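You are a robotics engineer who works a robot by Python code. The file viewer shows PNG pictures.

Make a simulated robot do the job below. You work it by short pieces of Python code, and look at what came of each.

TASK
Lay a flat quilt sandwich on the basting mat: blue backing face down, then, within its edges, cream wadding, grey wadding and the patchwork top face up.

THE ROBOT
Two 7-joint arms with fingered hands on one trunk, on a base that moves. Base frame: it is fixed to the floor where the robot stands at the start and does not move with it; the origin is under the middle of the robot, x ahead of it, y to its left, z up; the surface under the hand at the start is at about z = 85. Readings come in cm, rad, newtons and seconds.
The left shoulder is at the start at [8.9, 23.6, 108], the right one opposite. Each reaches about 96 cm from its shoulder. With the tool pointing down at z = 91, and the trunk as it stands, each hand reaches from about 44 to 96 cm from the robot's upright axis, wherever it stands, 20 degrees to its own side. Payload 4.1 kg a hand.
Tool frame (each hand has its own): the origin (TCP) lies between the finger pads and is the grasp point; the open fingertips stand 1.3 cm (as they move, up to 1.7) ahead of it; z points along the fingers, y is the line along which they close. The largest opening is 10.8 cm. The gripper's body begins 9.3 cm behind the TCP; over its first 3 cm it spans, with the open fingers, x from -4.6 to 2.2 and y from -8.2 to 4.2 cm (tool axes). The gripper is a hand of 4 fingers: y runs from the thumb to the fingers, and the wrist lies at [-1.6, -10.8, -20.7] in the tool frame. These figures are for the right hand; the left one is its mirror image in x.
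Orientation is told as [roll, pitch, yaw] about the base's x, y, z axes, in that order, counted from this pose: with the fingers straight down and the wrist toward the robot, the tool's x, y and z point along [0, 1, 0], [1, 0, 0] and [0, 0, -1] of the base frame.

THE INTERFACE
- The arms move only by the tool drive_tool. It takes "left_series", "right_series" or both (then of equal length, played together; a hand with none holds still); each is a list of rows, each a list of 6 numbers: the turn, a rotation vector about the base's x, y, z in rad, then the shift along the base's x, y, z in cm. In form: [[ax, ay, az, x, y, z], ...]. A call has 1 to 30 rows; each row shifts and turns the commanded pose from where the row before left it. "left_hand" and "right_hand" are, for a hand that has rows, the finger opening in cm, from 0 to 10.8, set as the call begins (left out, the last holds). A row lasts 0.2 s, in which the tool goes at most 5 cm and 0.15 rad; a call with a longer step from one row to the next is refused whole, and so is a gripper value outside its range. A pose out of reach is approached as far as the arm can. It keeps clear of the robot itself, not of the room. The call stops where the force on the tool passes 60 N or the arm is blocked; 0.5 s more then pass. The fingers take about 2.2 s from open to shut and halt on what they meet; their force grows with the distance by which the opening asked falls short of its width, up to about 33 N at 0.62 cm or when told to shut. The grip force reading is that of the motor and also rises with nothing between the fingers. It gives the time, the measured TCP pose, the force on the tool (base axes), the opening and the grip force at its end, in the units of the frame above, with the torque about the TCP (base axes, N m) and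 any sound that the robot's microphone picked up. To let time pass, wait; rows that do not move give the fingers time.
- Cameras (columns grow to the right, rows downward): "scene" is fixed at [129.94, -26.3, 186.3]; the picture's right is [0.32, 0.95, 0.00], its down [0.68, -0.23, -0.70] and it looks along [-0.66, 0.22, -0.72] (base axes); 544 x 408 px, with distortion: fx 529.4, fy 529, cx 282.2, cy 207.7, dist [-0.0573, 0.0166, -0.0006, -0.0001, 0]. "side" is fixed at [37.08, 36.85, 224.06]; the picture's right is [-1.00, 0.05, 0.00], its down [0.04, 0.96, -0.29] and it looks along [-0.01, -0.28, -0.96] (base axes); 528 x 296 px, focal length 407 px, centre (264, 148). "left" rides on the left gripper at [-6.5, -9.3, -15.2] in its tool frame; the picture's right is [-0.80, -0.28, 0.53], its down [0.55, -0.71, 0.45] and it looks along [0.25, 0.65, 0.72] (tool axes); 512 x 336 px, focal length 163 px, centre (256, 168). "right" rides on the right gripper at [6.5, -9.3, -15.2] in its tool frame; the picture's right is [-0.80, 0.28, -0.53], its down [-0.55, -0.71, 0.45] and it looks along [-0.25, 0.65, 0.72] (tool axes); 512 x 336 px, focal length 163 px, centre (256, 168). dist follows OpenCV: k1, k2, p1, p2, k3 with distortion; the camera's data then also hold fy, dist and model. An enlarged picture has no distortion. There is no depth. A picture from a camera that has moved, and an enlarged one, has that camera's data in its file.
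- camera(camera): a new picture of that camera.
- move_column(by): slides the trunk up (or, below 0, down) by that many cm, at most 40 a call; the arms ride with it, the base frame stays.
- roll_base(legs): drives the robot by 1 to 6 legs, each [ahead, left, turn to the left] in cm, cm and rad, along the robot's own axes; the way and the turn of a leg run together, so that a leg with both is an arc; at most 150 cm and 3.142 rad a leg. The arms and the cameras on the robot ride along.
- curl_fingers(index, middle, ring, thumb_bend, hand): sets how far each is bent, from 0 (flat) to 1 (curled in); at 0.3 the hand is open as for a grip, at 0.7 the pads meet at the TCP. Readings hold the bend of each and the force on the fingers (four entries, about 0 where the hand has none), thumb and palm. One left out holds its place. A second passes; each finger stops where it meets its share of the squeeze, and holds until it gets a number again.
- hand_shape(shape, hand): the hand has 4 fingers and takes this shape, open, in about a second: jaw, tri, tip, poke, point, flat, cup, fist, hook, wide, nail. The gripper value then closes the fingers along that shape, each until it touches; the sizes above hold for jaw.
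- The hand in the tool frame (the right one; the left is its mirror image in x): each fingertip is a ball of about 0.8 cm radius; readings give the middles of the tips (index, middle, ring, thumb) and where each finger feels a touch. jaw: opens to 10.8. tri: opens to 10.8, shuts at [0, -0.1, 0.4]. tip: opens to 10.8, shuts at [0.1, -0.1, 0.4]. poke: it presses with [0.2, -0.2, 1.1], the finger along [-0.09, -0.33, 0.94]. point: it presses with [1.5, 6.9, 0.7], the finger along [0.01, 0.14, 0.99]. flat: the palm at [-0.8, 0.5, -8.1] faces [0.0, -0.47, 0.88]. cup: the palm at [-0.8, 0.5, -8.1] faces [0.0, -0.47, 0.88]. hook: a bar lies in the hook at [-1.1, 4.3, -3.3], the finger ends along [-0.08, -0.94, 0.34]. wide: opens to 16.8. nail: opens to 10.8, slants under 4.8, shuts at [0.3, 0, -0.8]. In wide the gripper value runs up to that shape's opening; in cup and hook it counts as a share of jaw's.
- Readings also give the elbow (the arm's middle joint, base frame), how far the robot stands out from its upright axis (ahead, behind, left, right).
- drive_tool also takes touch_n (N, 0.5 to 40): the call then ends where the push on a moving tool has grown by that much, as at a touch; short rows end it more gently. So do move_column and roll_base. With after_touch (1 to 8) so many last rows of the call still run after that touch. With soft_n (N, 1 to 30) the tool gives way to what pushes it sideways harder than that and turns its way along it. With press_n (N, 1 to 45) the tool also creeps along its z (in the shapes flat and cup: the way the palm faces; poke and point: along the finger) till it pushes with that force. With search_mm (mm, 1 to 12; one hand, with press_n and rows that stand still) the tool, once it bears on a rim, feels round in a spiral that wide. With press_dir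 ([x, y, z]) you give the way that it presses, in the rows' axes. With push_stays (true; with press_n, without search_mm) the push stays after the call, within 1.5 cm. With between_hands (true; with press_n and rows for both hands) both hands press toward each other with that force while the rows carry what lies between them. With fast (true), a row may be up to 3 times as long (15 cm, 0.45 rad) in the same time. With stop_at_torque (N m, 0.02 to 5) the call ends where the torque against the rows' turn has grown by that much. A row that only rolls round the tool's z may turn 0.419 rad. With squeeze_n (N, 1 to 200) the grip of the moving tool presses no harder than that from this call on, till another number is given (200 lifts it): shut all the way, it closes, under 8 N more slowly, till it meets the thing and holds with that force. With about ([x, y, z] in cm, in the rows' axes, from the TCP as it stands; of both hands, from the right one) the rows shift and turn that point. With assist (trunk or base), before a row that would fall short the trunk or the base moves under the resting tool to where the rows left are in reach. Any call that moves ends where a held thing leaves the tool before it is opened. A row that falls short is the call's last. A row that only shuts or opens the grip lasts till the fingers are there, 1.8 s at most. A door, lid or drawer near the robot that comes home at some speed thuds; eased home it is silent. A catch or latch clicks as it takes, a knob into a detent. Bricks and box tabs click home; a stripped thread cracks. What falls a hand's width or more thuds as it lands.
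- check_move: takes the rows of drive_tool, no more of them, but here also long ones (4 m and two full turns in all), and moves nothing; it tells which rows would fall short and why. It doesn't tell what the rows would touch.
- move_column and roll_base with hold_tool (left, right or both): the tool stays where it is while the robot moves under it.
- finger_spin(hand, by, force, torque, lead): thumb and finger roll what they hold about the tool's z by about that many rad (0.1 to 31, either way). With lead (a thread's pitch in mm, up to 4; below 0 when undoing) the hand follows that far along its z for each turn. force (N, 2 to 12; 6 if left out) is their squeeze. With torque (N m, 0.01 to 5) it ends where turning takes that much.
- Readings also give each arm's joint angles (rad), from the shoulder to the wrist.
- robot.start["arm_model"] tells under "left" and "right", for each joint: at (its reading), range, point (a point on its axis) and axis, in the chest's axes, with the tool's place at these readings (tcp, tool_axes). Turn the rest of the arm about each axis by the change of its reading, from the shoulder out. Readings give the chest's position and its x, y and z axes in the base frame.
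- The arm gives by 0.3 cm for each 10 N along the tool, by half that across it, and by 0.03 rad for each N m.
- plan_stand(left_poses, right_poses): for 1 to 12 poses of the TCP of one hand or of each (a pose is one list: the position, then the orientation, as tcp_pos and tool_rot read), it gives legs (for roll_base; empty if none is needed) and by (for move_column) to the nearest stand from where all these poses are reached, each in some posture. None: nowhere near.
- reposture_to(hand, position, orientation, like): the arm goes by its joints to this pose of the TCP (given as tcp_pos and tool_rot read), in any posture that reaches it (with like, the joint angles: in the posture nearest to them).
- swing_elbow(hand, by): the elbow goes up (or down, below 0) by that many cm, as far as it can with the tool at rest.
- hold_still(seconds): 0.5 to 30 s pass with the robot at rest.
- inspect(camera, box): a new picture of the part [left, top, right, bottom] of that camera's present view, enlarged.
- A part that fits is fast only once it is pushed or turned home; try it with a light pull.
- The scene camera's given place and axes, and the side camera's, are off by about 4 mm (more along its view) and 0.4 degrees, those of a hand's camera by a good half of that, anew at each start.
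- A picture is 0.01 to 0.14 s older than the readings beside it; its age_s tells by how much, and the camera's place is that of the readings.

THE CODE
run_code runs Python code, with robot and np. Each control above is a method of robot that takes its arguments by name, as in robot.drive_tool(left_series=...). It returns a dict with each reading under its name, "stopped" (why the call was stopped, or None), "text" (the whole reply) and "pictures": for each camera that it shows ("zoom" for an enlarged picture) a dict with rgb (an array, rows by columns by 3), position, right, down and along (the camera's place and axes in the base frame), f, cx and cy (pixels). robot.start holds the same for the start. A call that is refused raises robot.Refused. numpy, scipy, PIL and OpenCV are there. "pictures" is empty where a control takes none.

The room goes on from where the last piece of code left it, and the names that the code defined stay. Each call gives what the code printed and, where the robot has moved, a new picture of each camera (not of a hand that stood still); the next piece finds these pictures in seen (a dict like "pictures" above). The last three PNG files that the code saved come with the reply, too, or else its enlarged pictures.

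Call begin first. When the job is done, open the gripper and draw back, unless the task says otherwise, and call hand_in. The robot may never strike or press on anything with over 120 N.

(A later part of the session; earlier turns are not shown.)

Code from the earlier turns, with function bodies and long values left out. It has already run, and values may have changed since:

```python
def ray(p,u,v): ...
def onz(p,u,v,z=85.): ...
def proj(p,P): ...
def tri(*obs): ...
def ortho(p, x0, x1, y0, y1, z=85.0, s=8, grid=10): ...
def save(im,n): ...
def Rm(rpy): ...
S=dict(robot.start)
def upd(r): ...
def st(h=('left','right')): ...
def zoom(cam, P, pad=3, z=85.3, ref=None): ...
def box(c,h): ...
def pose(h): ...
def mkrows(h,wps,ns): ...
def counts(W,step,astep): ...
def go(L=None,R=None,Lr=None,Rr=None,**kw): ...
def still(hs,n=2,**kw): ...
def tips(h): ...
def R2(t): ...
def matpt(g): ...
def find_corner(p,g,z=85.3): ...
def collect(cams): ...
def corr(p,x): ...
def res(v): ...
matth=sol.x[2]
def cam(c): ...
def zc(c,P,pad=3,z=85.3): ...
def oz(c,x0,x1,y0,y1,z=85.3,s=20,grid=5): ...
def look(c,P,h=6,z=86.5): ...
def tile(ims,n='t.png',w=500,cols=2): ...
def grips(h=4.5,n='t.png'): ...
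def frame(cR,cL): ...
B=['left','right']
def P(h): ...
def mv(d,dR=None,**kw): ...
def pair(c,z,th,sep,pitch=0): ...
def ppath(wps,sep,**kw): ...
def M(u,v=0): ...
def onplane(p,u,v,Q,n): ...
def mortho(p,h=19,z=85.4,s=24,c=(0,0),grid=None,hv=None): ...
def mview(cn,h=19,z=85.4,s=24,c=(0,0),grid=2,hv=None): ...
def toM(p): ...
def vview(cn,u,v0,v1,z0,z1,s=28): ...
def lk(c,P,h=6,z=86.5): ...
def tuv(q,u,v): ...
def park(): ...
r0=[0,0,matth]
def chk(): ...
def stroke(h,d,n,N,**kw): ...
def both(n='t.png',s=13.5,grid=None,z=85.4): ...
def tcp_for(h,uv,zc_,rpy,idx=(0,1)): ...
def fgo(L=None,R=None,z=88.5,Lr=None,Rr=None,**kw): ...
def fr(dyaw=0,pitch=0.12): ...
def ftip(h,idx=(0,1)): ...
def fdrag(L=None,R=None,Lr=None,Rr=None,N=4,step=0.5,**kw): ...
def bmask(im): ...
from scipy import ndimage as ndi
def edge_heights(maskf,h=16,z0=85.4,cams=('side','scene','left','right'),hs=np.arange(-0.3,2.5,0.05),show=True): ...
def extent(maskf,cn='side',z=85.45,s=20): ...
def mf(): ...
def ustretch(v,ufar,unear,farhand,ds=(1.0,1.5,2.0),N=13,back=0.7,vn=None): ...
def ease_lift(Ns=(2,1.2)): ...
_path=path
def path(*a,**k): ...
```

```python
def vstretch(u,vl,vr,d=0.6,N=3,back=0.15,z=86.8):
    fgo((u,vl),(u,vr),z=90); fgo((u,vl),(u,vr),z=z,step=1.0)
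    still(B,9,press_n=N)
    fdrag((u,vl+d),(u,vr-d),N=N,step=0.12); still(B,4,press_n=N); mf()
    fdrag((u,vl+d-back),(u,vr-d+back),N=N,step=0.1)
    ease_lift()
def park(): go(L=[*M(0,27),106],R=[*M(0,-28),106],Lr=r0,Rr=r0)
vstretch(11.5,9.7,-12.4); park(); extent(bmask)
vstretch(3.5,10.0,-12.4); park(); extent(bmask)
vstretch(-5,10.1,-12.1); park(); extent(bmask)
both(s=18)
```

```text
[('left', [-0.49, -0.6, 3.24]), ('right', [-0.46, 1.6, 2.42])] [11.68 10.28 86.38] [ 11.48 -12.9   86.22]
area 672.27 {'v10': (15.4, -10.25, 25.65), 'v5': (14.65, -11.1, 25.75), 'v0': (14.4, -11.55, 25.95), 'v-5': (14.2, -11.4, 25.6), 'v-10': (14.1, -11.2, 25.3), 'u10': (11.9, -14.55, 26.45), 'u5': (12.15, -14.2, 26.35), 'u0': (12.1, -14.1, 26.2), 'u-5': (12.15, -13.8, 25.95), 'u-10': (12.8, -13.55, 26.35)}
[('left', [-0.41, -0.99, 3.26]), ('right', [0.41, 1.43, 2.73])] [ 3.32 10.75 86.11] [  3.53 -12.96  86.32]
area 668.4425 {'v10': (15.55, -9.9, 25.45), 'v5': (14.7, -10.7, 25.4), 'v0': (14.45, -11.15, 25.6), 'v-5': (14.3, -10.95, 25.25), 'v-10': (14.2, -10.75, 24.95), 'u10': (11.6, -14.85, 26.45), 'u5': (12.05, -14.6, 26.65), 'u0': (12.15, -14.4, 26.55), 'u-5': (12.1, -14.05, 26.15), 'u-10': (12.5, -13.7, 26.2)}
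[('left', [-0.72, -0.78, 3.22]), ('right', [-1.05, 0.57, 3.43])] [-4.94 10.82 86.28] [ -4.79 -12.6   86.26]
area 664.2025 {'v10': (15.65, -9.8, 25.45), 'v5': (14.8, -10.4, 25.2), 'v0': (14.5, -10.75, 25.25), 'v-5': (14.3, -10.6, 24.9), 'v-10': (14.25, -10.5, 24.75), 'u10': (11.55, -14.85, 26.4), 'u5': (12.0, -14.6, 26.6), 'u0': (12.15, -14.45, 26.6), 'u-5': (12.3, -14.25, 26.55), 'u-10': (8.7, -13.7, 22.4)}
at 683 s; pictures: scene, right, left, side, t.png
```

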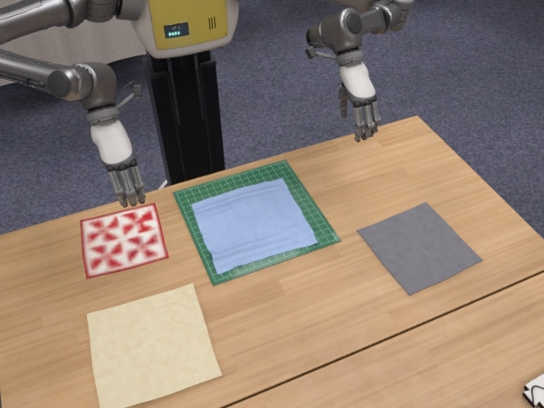

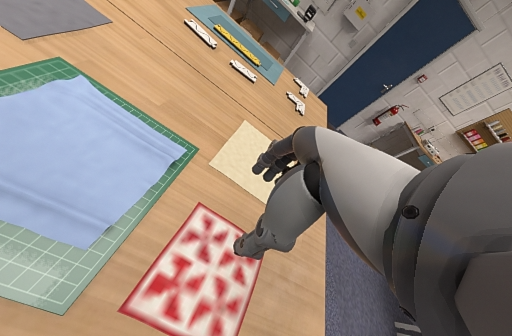

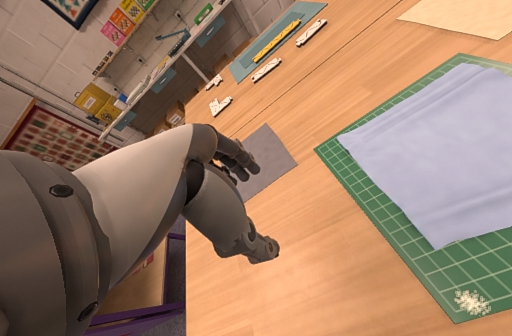

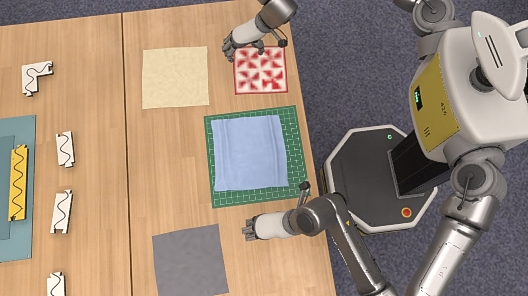

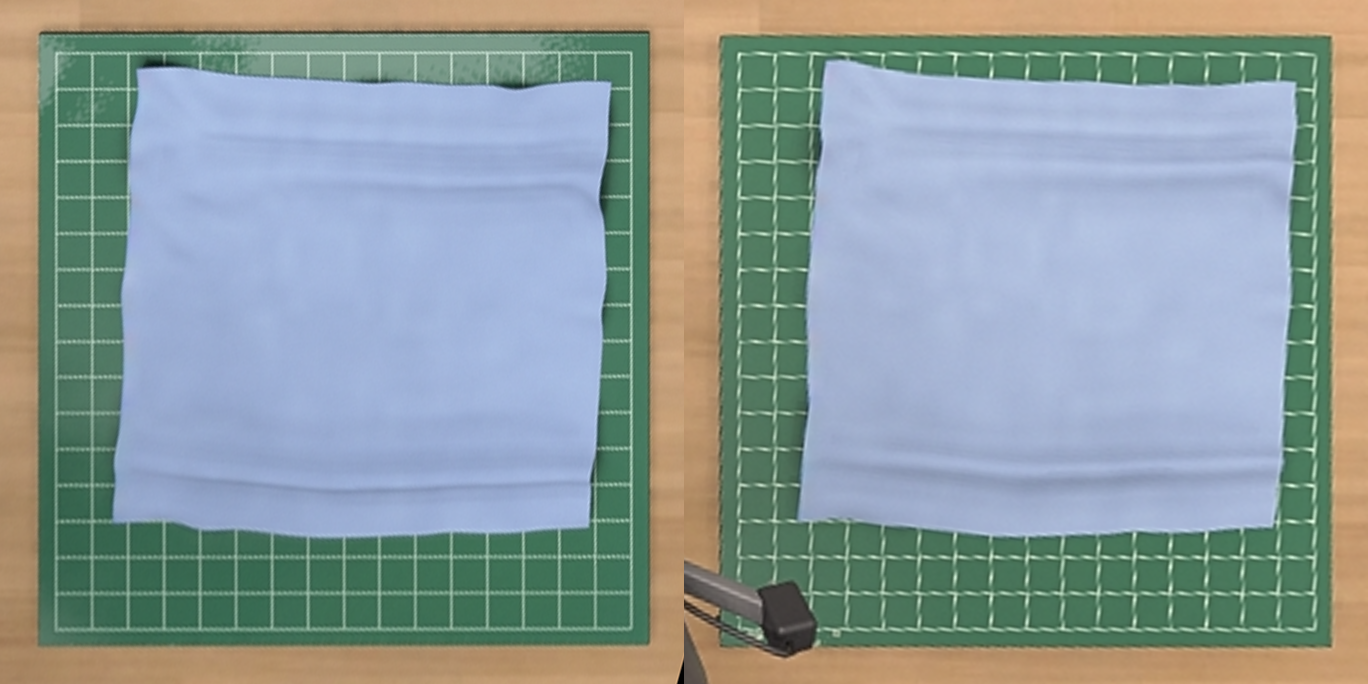

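```python
def corners(maskf,cn='side',z=85.45,s=20,pr=True):
    m=ndi.binary_fill_holes(maskf(mview(cn,s=s,grid=None,z=z))); l,nn=ndi.label(m); m=l==(1+np.argmax(ndi.sum(m,l,range(1,nn+1))))
    r_,c_=np.nonzero(m); uv=np.c_[19-(r_+.5)/s,19-(c_+.5)/s]
    C=np.array([uv[np.argmax(uv@np.array(d))] for d in ((1,1),(1,-1),(-1,-1),(-1,1))])
    if pr: print('FL,FR,NR,NL',C.round(2).tolist(),'diag',np.linalg.norm(C[0]-C[2]).round(2),np.linalg.norm(C[1]-C[3]).round(2),'area',round(m.sum()/s/s))
    return C
def pull(Lp,Rp,d,N=4,back=0.15,z=86.8,shift=(0,0),pic=True):
    Lp=np.array(Lp,float);Rp=np.array(Rp,float); e=(Lp-Rp)/np.linalg.norm(Lp-Rp); sh=np.array(shift)
    fgo(Lp,Rp,z=92); fgo(Lp,Rp,z=z,step=1.0)
    still(B,9,press_n=N)
    fdrag(Lp+e*d+sh,Rp-e*d+sh,N=N,step=0.15); still(B,5,press_n=N); mf()
    im=mview('scene',s=13,grid=None) if pic else None
    fdrag(Lp+e*(d-back)+sh,Rp-e*(d-back)+sh,N=N,step=0.1)
    ease_lift(); return im
C=corners(bmask)
a=pull(C[0]+[-1.6,-2.0],C[2]+[1.6,2.0],1.3,N=5,shift=(-1,0.5)); park(); C=corners(bmask); b=mview('scene',s=13,grid=None)
c=pull(C[3]+[1.6,-2.0],C[1]+[-1.6,2.0],1.3,N=5); park(); C=corners(bmask); d=mview('scene',s=13,grid=None)
extent(bmask); tile([a,b,c,d],w=494)
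```

```text
FL,FR,NR,NL [[15.58, 11.08], [14.38, -14.83], [-10.23, -13.58], [-9.82, 12.68]] diag 35.68 36.63 area 664
[('left', [-0.7, -1.33, 5.27]), ('right', [1.13, 0.3, 4.29])] [14.01 10.45 86.24] [-10.63 -12.    86.32]
FL,FR,NR,NL [[15.18, 12.38], [14.38, -14.08], [-11.73, -13.83], [-10.92, 12.68]] diag 37.55 36.82 area 692
[('left', [1.43, -1.43, 4.95]), ('right', [-1.45, 1.27, 5.6])] [-10.4   11.56  86.2 ] [ 13.76 -12.76  86.28]
FL,FR,NR,NL [[15.18, 10.68], [15.02, -15.33], [-10.23, -13.77], [-10.48, 12.38]] diag 35.26 37.65 area 650
area 650.0625 {'v10': (15.25, -10.5, 25.75), 'v5': (14.6, -10.3, 24.9), 'v0': (14.5, -10.35, 24.85), 'v-5': (14.55, -10.15, 24.7), 'v-10': (14.75, -10.2, 24.95), 'u10': (10.65, -15.15, 25.8), 'u5': (11.1, -14.75, 25.85), 'u0': (11.3, -14.55, 25.85), 'u-5': (11.6, -14.25, 25.85), 'u-10': (12.4, -13.85, 26.25)}
at 727 s; pictures: scene, right, left, side, t.png
```

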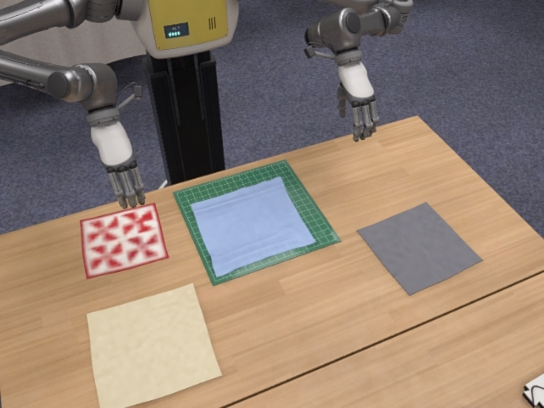

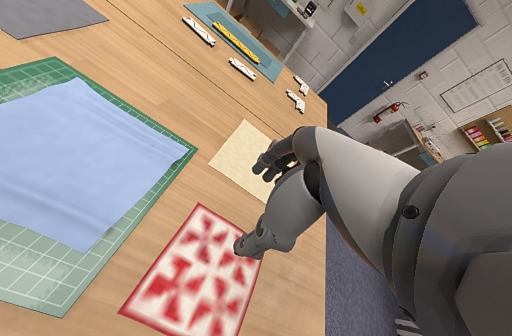

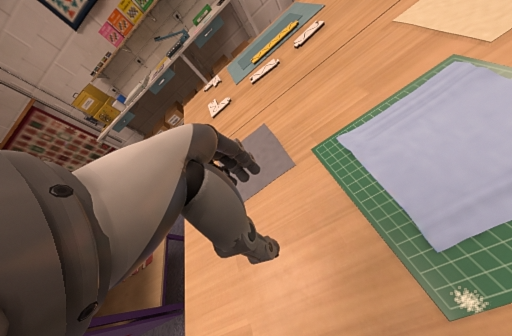

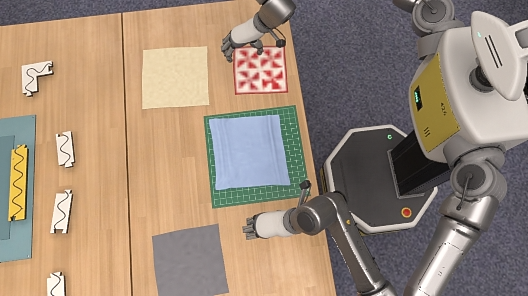

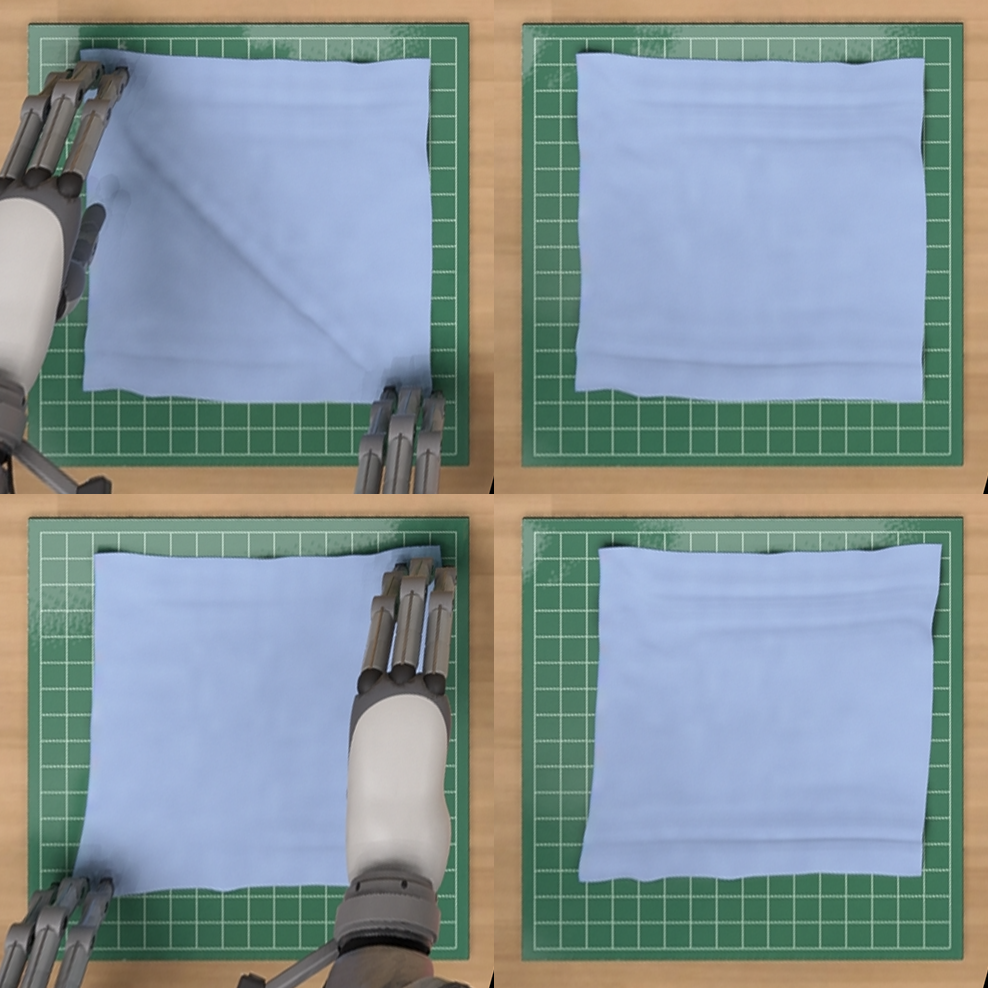

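```python
a=pull(C[0]+[-1.5,-1.9],C[2]+[1.5,1.9],1.55,N=5,shift=(-2.0,1.3),back=0.25); park(); C=corners(bmask); b=mview('scene',s=13,grid=None)
extent(bmask); tile([a,b],w=494)
```

```text
[('left', [0.58, -1.0, 5.13]), ('right', [1.45, 0.49, 4.89])] [12.81 11.05 86.22] [-11.81 -11.7   86.22]
FL,FR,NR,NL [[14.12, 12.92], [13.22, -13.58], [-12.73, -13.42], [-11.18, 12.82]] diag 37.62 35.95 area 660
area 659.7 {'v10': (13.95, -11.25, 25.2), 'v5': (13.45, -11.5, 24.95), 'v0': (13.25, -12.0, 25.25), 'v-5': (13.1, -12.2, 25.3), 'v-10': (13.25, -12.55, 25.8), 'u10': (12.8, -13.55, 26.35), 'u5': (12.4, -13.45, 25.85), 'u0': (12.1, -13.65, 25.75), 'u-5': (12.0, -13.6, 25.6), 'u-10': (12.75, -13.6, 26.35)}
at 750 s; pictures: scene, left, side, t.png
```

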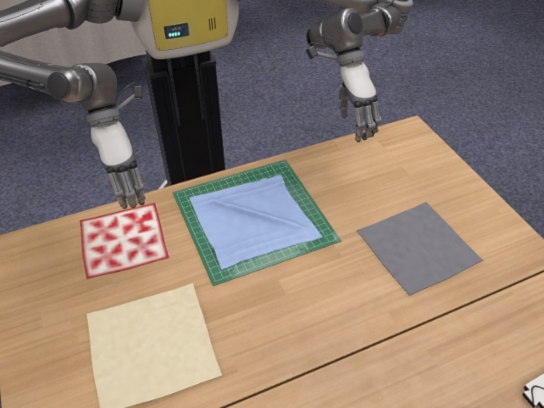

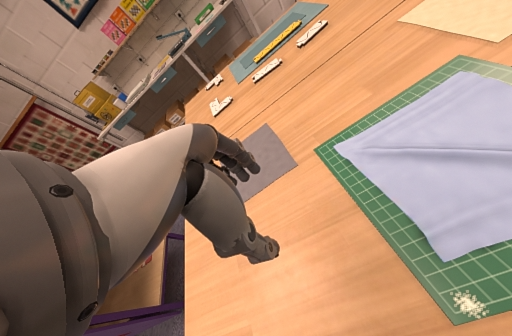

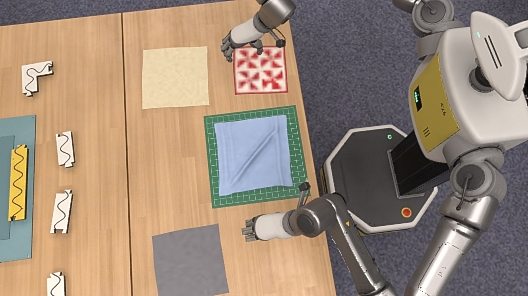

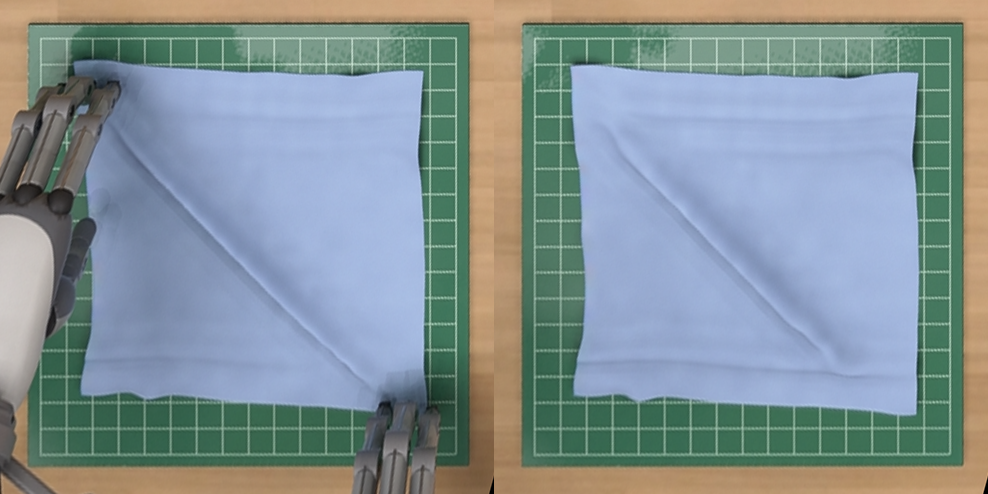

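```python
a=pull(C[3]+[1.5,-1.9],C[1]+[-1.5,1.9],0.75,N=3.5,back=0.1); park(); C=corners(bmask); b=mview('scene',s=13,grid=None)
extent(bmask); tile([a,b],w=494)
```

```text
[('left', [0.36, -0.1, 3.21]), ('right', [-0.96, -0.05, 4.01])] [-10.07  11.6   86.37] [ 12.22 -12.19  86.27]
FL,FR,NR,NL [[14.28, 12.52], [13.62, -13.88], [-12.62, -13.23], [-11.88, 13.28]] diag 37.24 37.25 area 682
area 682.2975 {'v10': (14.1, -11.85, 25.95), 'v5': (13.55, -12.0, 25.55), 'v0': (13.4, -12.25, 25.65), 'v-5': (13.3, -12.25, 25.55), 'v-10': (13.45, -12.5, 25.95), 'u10': (12.6, -13.95, 26.55), 'u5': (12.55, -13.8, 26.35), 'u0': (12.55, -13.85, 26.4), 'u-5': (12.6, -13.65, 26.25), 'u-10': (13.2, -13.5, 26.7)}
at 771 s; pictures: scene, side, t.png
```

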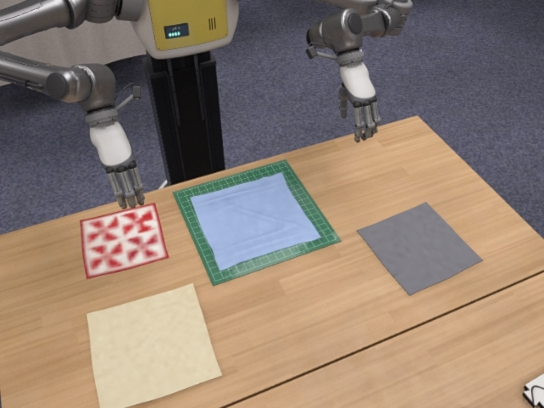

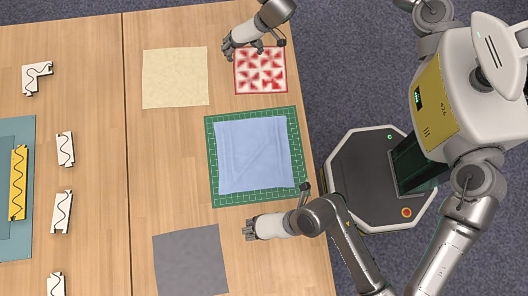

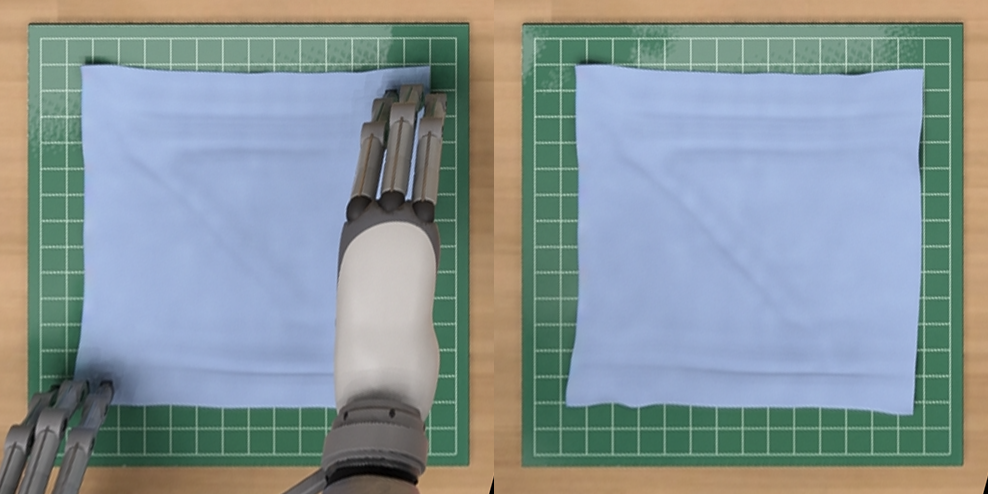

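```python
ustretch(-0.5,12.1,-11.0,'right',ds=(0.5,),back=0.1,N=3)
C=corners(bmask); both(s=18)
```

```text
Traceback (most recent call last):
  File "code45", line 13, in ustretch
    else: fgo(R=R_,z=93); fgo(L=(unear,14),z=96); fgo(L=L_,z=93)
                          ~~~^^^^^^^^^^^^^^^^^^^
  File "code35", line 9, in fgo
    return go(L=None if L is None else tcp_for('left',L,z,Lr),R=None if R is None else tcp_for('right',R,z,Rr),Lr=None if L is None else Lr,Rr=None if R is None else Rr,**kw)
  File "code6", line 34, in go
    return path(L=None if (L is None and Lr is None) else [(L,Lr)],R=None if (R is None and Rr is None) else [(R,Rr)],**kw)
  File "code49", line 6, in path
    raise RuntimeError([l for l in r['text'].split('\n') if 'out of reach' in l])
RuntimeError: ['left hand out of reach, approached as far as the arm can: row 7 (row 7: joint 4, 6 at its end (1 is at the shoulder); short by 2.1 cm and 0.017 rad)']
at 776 s; pictures: scene, right, left, side
```

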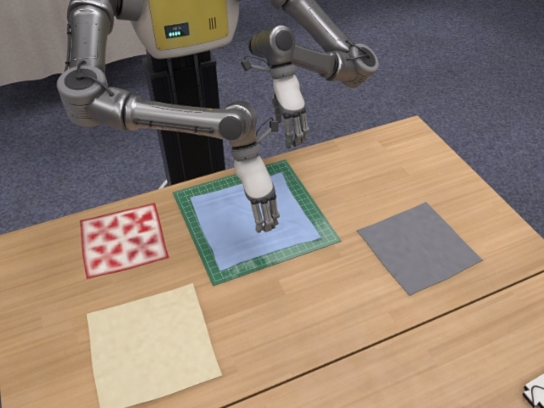

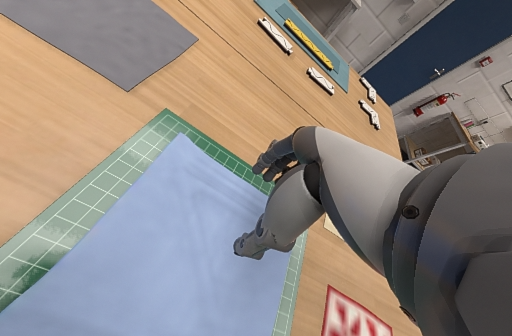

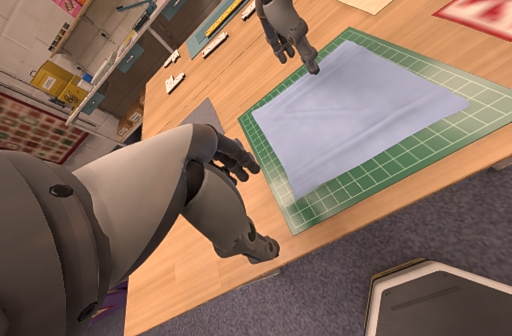

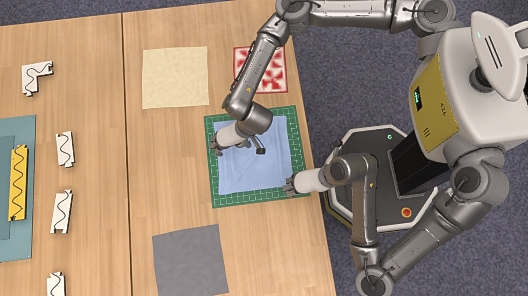

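```python
park()
r=upd(robot.roll_base(legs=[[-7,0,0]])); print(r['robot x, y, heading']); park()
ustretch(-0.5,12.1,-11.0,'right',ds=(0.5,),back=0.1,N=3)
C=corners(bmask); both(s=18)
```

```text
[-30.7, -6.33, 0.081]
[('left', [0.35, 0.11, 1.87]), ('right', [0.08, -0.05, 1.4])] [-11.17  -0.37  86.34] [11.93 -0.66 86.24]
[('left', [0.94, -0.01, 3.22]), ('right', [-0.9, 0.3, 3.56])] [-11.52  -0.31  86.37] [12.76 -0.56 86.27]
[('left', [-0.65, 0.2, 2.58]), ('right', [0.13, 0.7, 2.51])] [-11.22  -0.69  86.34] [12.41 -0.31 86.23]
area 685.9175 {'v10': (14.1, -11.9, 26.0), 'v5': (13.75, -12.1, 25.85), 'v0': (13.7, -12.4, 26.1), 'v-5': (13.55, -12.25, 25.8), 'v-10': (13.7, -12.25, 25.95), 'u10': (12.7, -13.75, 26.45), 'u5': (12.6, -13.65, 26.25), 'u0': (12.45, -13.8, 26.25), 'u-5': (12.45, -13.7, 26.15), 'u-10': (12.95, -13.7, 26.65)}
FL,FR,NR,NL [[14.28, 12.78], [13.88, -13.62], [-12.32, -13.48], [-11.92, 13.08]] diag 37.37 37.13 area 686
at 811 s; pictures: scene, right, left, side, t.png
```

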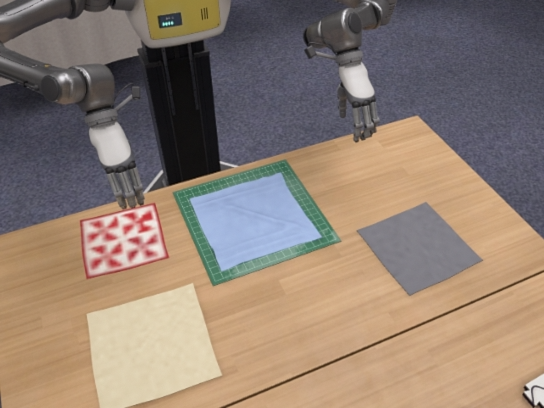

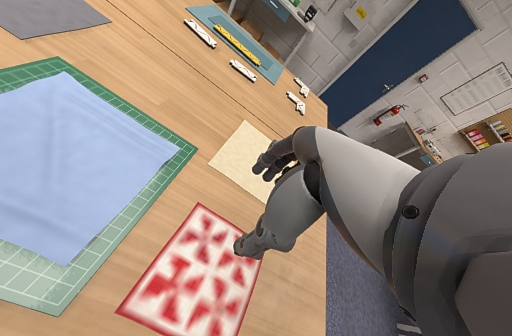

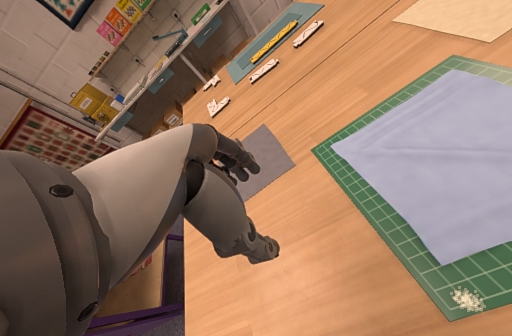

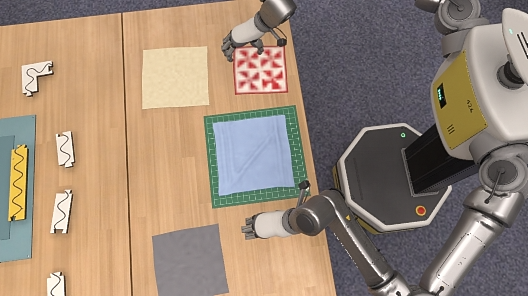

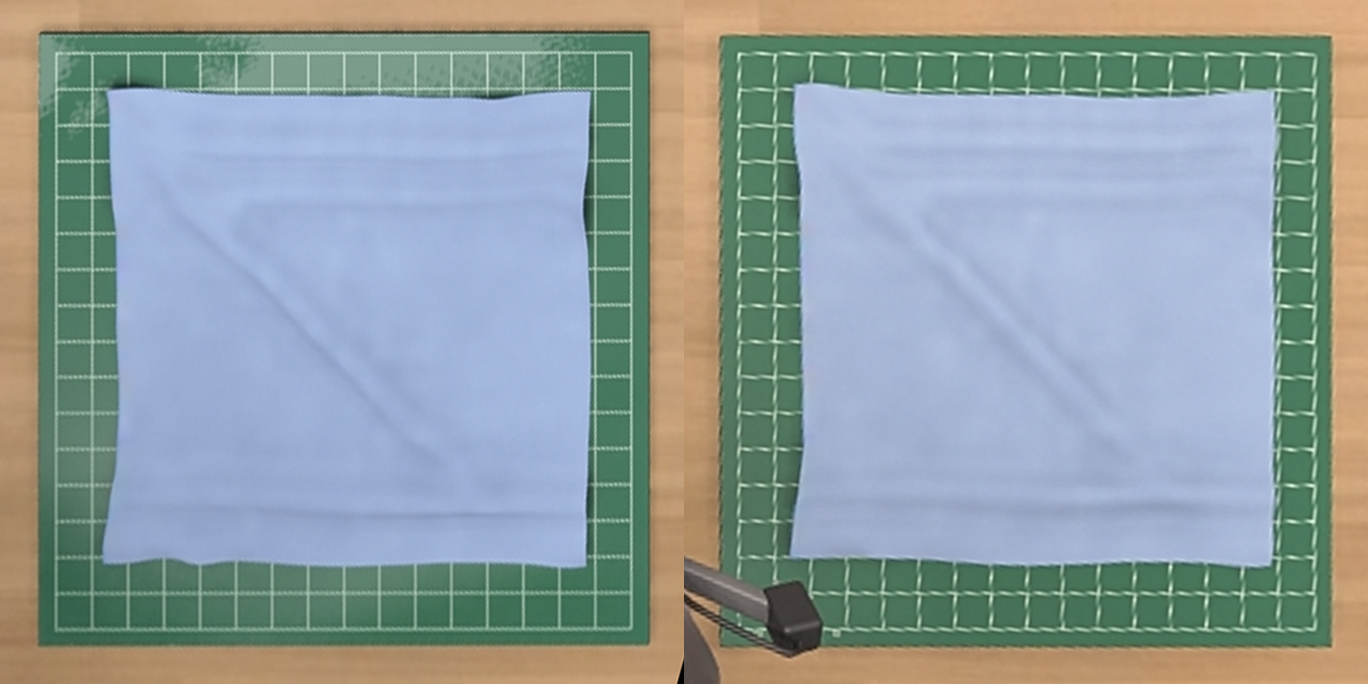

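```python
a=pull(C[3]+[1.5,-1.9],C[1]+[-1.5,1.9],0.4,N=3,back=0.1,pic=False); park(); C=corners(bmask); extent(bmask)
both(s=16)
save(np.hstack([oz('scene',50,84,-51,-17,z=85.3,s=19,grid=2),oz('side',50,84,-51,-17,z=85.3,s=19,grid=2)]),'a.png')
```

```text
[('left', [0.39, -0.22, 2.94]), ('right', [-0.99, -0.03, 3.13])] [-10.74  11.63  86.28] [ 12.64 -12.03  86.34]
FL,FR,NR,NL [[14.28, 12.78], [13.98, -13.73], [-12.32, -13.33], [-11.92, 13.28]] diag 37.27 37.41 area 690
area 689.8475000000001 {'v10': (14.1, -11.85, 25.95), 'v5': (13.75, -12.05, 25.8), 'v0': (13.7, -12.3, 26.0), 'v-5': (13.65, -12.15, 25.8), 'v-10': (13.85, -12.2, 26.05), 'u10': (12.8, -13.8, 26.6), 'u5': (12.7, -13.75, 26.45), 'u0': (12.65, -13.8, 26.45), 'u-5': (12.7, -13.7, 26.4), 'u-10': (13.2, -13.55, 26.75)}
at 832 s; pictures: scene, side, t.png, a.png
```

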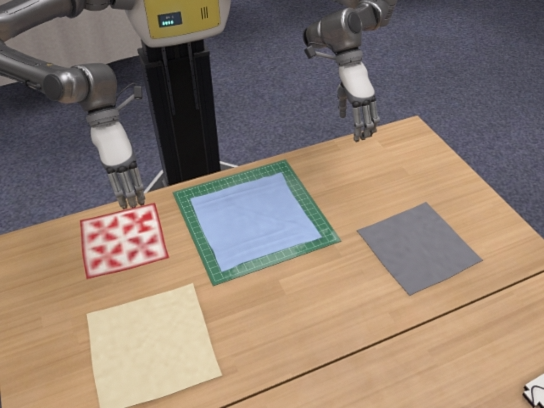

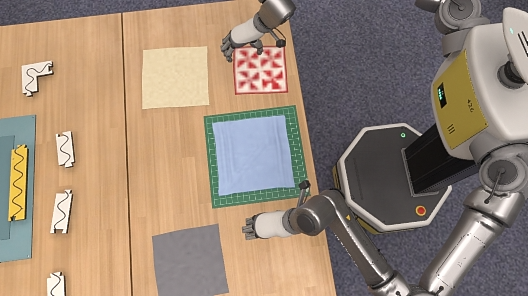

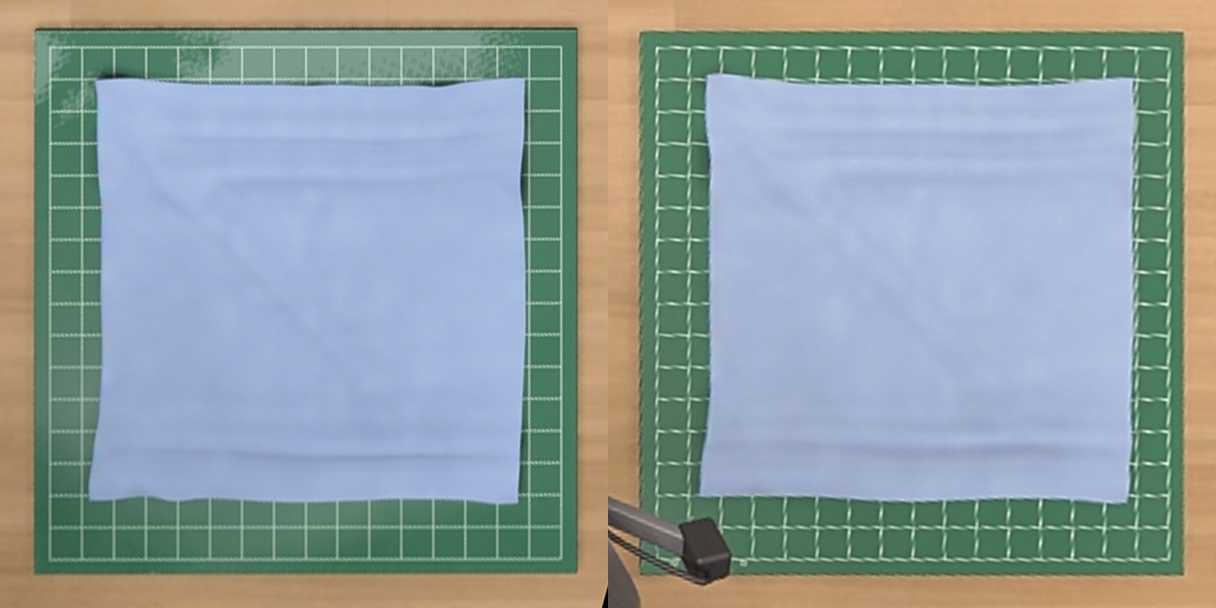

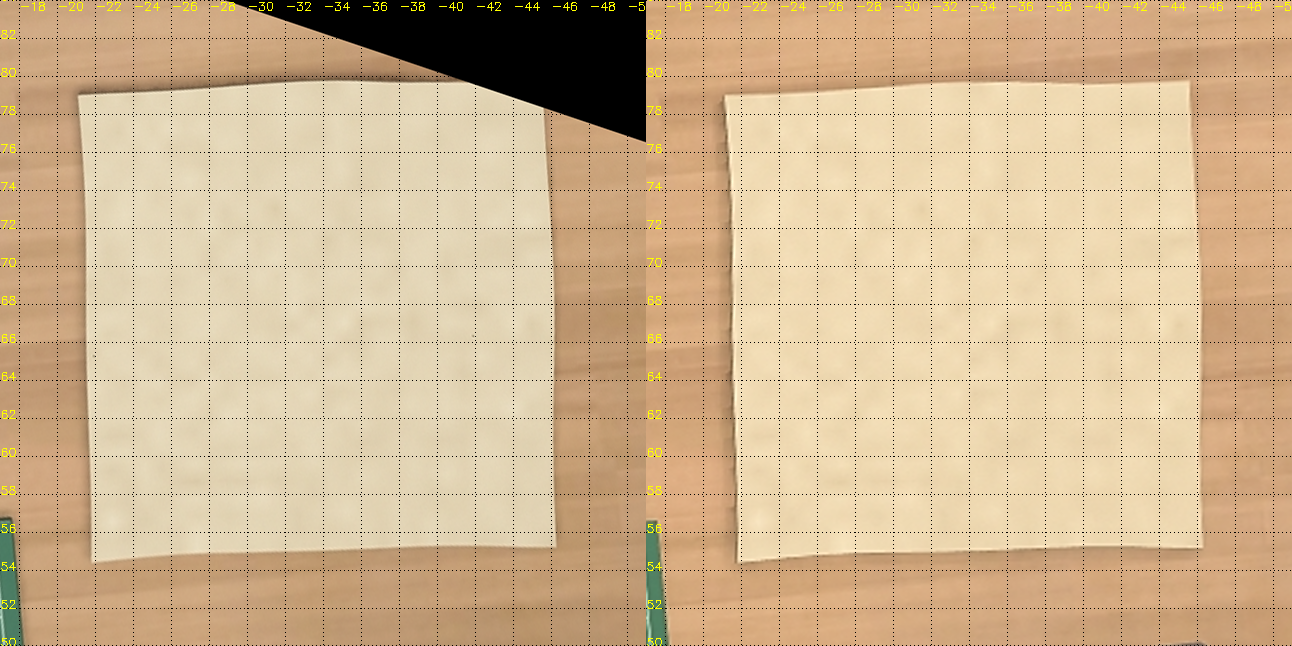

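```python
BLUE=C.copy()
go(L=[*M(-2,16),112],R=[*M(-2,-20),112])
r=upd(robot.roll_base(legs=[[6,-16,-0.06]])); print(r['robot x, y, heading']); st()
cNL=np.array([54.4,-21.8]); cNR=np.array([55.2,-46.25])
_,_,U,V,th=frame(cNR,cNL); print(th)
ins=2.6; gL=cNL+ins*U-ins*V; gR=cNR+ins*U+ins*V; YW=np.radians(45)
def pair(c,z,th,sep,pitch=0):
    c=np.array(c,float);V=np.array([-np.sin(th),np.cos(th)])
    return ([*(c+V*sep/2),z],[0,pitch,th-YW]),([*(c-V*sep/2),z],[0,pitch,th+YW])
sep=np.linalg.norm(gL-gR); c=(gL+gR)/2; print(c,sep)
ppath([(c,100,th),(c,86.5,th),(c+[8,0],112,th),(M(13,0),112,matth),(M(0,0),95,matth),(M(-10,0),87,matth)],sep,check=True)
```

```text
[-23.67, -21.94, 0.017]
left pos [42.96, -6.3, 112.06] rot [0.0, -0.003, 0.027] F [0.4, 0.0, 0.3] w 7.75 gf 0.0 ff [0.0, 0.0, 0.0, 0.0, 0.0, 0.0]
right pos [43.72, -42.39, 112.28] rot [0.003, 0.0, 0.026] F [-0.6, -0.4, -0.1] w 8.02 gf 0.0 ff [0.0, 0.0, 0.0, 0.1, 0.0, 0.0]
t 835.4 stopped None
0.032708167410773335
[ 57.39860935 -33.93997393] 19.26308443348876
left hand would fall short: row 3 (row 3: the arm is stretched; short by 7.4 cm and 0.0 rad; another posture of the arm reaches the last pose; with assist the robot looks for a place from which the rows are in reach)
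right hand would fall short: row 1, 2, 3, 4, 5 (row 1: joint 7 at its end (1 is at the shoulder); short by 8.6 cm and 0.367 rad; another posture of the arm reaches the last pose; with assist the robot looks for a place from which the rows are in reach)
left fingertips at the last pose, as now bent (base frame): [[30.3, 2.8, 86.6], [31.4, 4.3, 86.6], [32.6, 5.7, 87.0], [23.8, 10.0, 86.8]]
right fingertips at the last pose, as now bent (base frame): [[31.4, -8.5, 86.5], [32.8, -9.7, 86.5], [34.2, -10.8, 86.9], [26.3, -16.8, 86.6]]
at 835 s; pictures: scene, right, left, side
```

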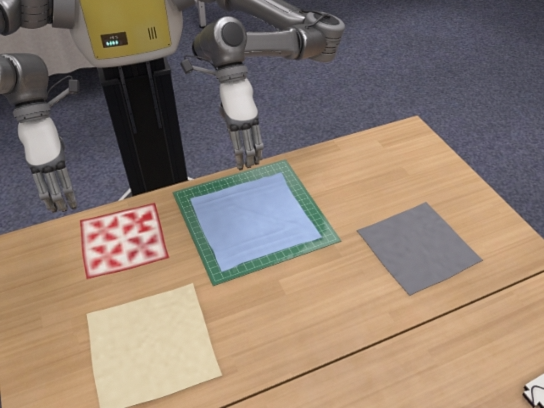

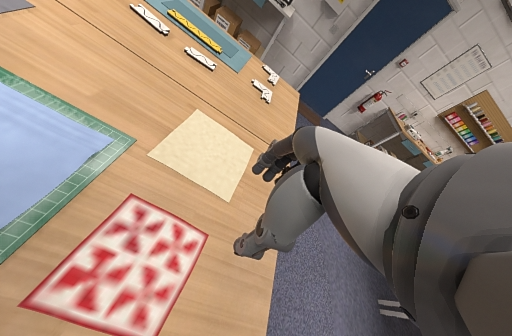

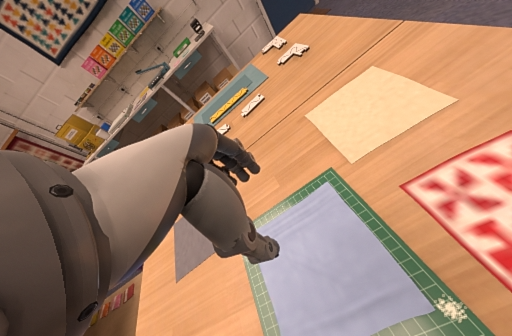

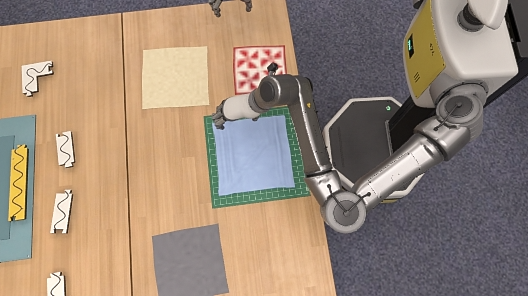

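```python
r=upd(robot.reposture_to(hand='right',position=[40.,-44.,116.],orientation=[0,0,0.3],like=[1.1,1.26,-0.6,2.0,1.3,-1.5,1.0]))
print(r['stopped'],S['right_joint angles'],S['right_elbow']); st()
r=upd(robot.roll_base(legs=[[10,-8,0]])); print(r['robot x, y, heading'],r['stopped']); st()
ppath([(c,100,th),(c,86.5,th),(c+[8,0],112,th),(c+[-10,0],112,th)],sep,check=True)
```

```text
None [1.086, 1.157, -0.7, 2.15, 1.178, -1.459, 0.88] [10.75, -74.46, 124.05]
left pos [42.75, -6.17, 112.1] rot [0.0, -0.003, 0.027] F [-0.3, -0.2, 0.3] w 7.75 gf 0.0 ff [0.0, 0.0, 0.0, 0.0, 0.0, 0.0]
right pos [40.07, -43.9, 116.05] rot [0.003, 0.002, 0.295] F [0.4, 0.6, 0.4] w 8.02 gf 0.1 ff [0.0, 0.0, 0.0, 0.1, 0.1, 0.0]
t 839.7 stopped None
[-13.49, -29.94, 0.015] None
left pos [53.17, -14.21, 112.09] rot [0.0, -0.003, 0.027] F [-0.6, 0.3, 0.6] w 7.75 gf 0.0 ff [0.0, 0.0, 0.0, 0.0, 0.0, 0.0]
right pos [50.19, -52.06, 115.96] rot [0.001, 0.002, 0.299] F [-0.1, 0.6, -0.4] w 8.02 gf 0.0 ff [0.0, 0.0, 0.1, 0.1, 0.0, 0.0]
t 841.6 stopped None
every row is in reach
left fingertips at the last pose, as now bent (base frame): [[50.0, -28.2, 111.5], [51.2, -26.7, 111.5], [52.5, -25.5, 111.9], [43.9, -20.6, 111.7]]
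right fingertips at the last pose, as now bent (base frame): [[50.4, -39.4, 111.7], [51.7, -40.7, 111.7], [53.0, -41.8, 112.1], [44.9, -47.3, 111.8]]
at 842 s; pictures: scene, right, left, side
```

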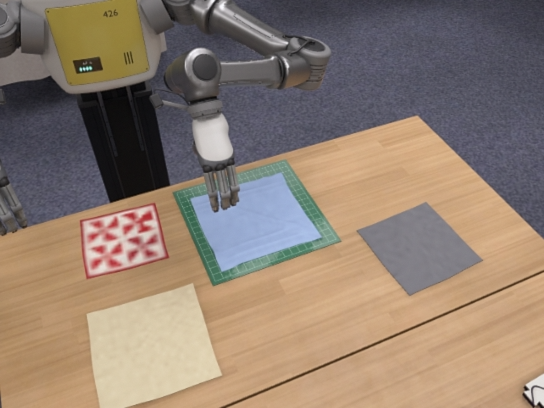

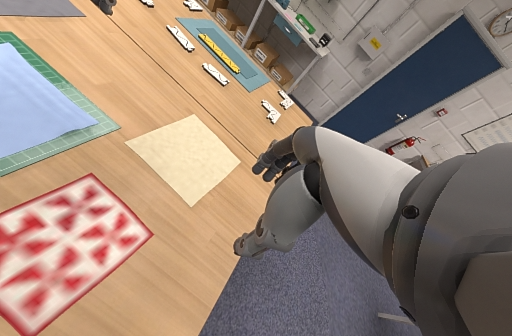

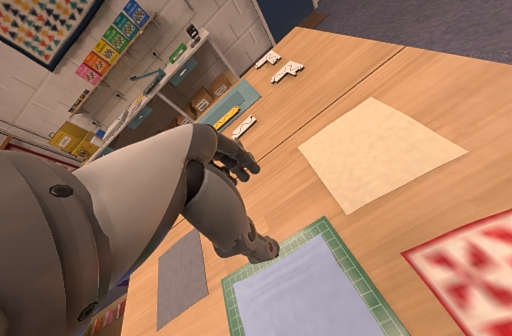

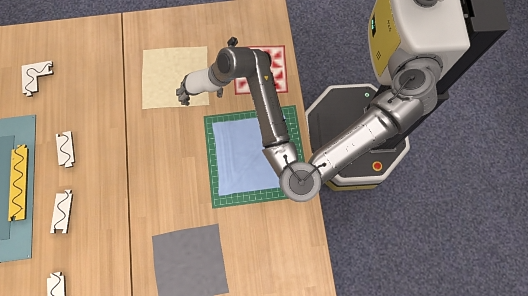

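```python
ppath([(c,100,th),(c,90,th)],sep,left_hand=2.0,right_hand=2.0)
ppath([(c,87.1,th)],sep,step=1); ppath([(c,86.9,th)],sep,step=1)
r=still(B,9,press_n=7); st(); print(tips('left'),tips('right'))
grips(h=4,n='t0.png')
r=still(B,8,press_n=7,left_hand=0,right_hand=0); st(); print(S['left_fingertips'],S['right_fingertips'])
mv(np.array([0,0,2.5]),step=0.5); st(); print(S['left_fingertips'],S['right_fingertips'])
grips(h=5)
```

```text
left pos [57.12, -24.26, 86.44] rot [0.0, -0.009, -0.753] F [-0.4, 0.6, 6.4] w 1.97 gf 0.1 ff [0.0, 0.1, 0.0, 0.0, 0.1, 0.1]
right pos [57.83, -43.48, 86.38] rot [0.005, -0.008, 0.821] F [-0.5, 1.1, 5.2] w 1.66 gf 0.0 ff [0.0, 0.0, 0.0, 0.0, 0.0, 0.0]
t 848.1 stopped None
[[ 57.74 -26.14  85.99]
 [ 59.06 -24.75  85.99]
 [ 60.38 -23.44  86.38]
 [ 55.78 -22.93  86.12]] [[ 58.16 -42.06  86.05]
 [ 59.56 -43.19  86.11]
 [ 60.7  -44.4   86.34]
 [ 57.   -44.18  86.23]]
left pos [57.19, -24.25, 86.34] rot [0.002, -0.006, -0.752] F [1.8, 1.2, 6.5] w 0.0 gf 33.1 ff [0.1, 0.0, 0.0, 0.1, 0.0, 0.0]
right pos [57.78, -43.62, 86.51] rot [0.008, -0.007, 0.821] F [-1.1, -1.1, 6.6] w 0.04 gf 32.7 ff [0.0, 0.0, 0.1, 0.0, 0.0, 0.1]
t 850.3 stopped None
[[-0.94, 0.65, 0.42], [1.12, -0.91, -0.04], [2.82, -0.04, 0.05], [-0.27, 0.4, 0.0]] [[0.98, 0.26, 0.46], [-1.07, -0.63, -0.17], [-2.68, 0.15, 0.09], [0.3, 0.05, 0.21]]
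left pos [57.14, -24.3, 88.49] rot [0.002, 0.0, -0.753] F [0.4, -0.2, -0.4] w 0.0 gf 33.1 ff [0.1, 0.0, 0.0, 0.1, 0.0, 0.0]
right pos [57.71, -43.61, 88.62] rot [0.01, -0.007, 0.819] F [-0.2, 0.0, 0.4] w 0.04 gf 33.3 ff [0.1, 0.0, 0.0, 0.0, 0.0, 0.0]
t 851.9 stopped None
[[-0.99, 0.82, 0.45], [0.99, -0.42, -0.04], [2.78, 0.44, -0.02], [-0.33, 0.46, -0.04]] [[0.76, 0.79, 0.59], [-1.02, -0.02, 0.13], [-2.67, 0.38, 0.09], [0.24, 0.07, 0.14]]
at 853 s; pictures: scene, right, left, side, t0.png, t.png
```

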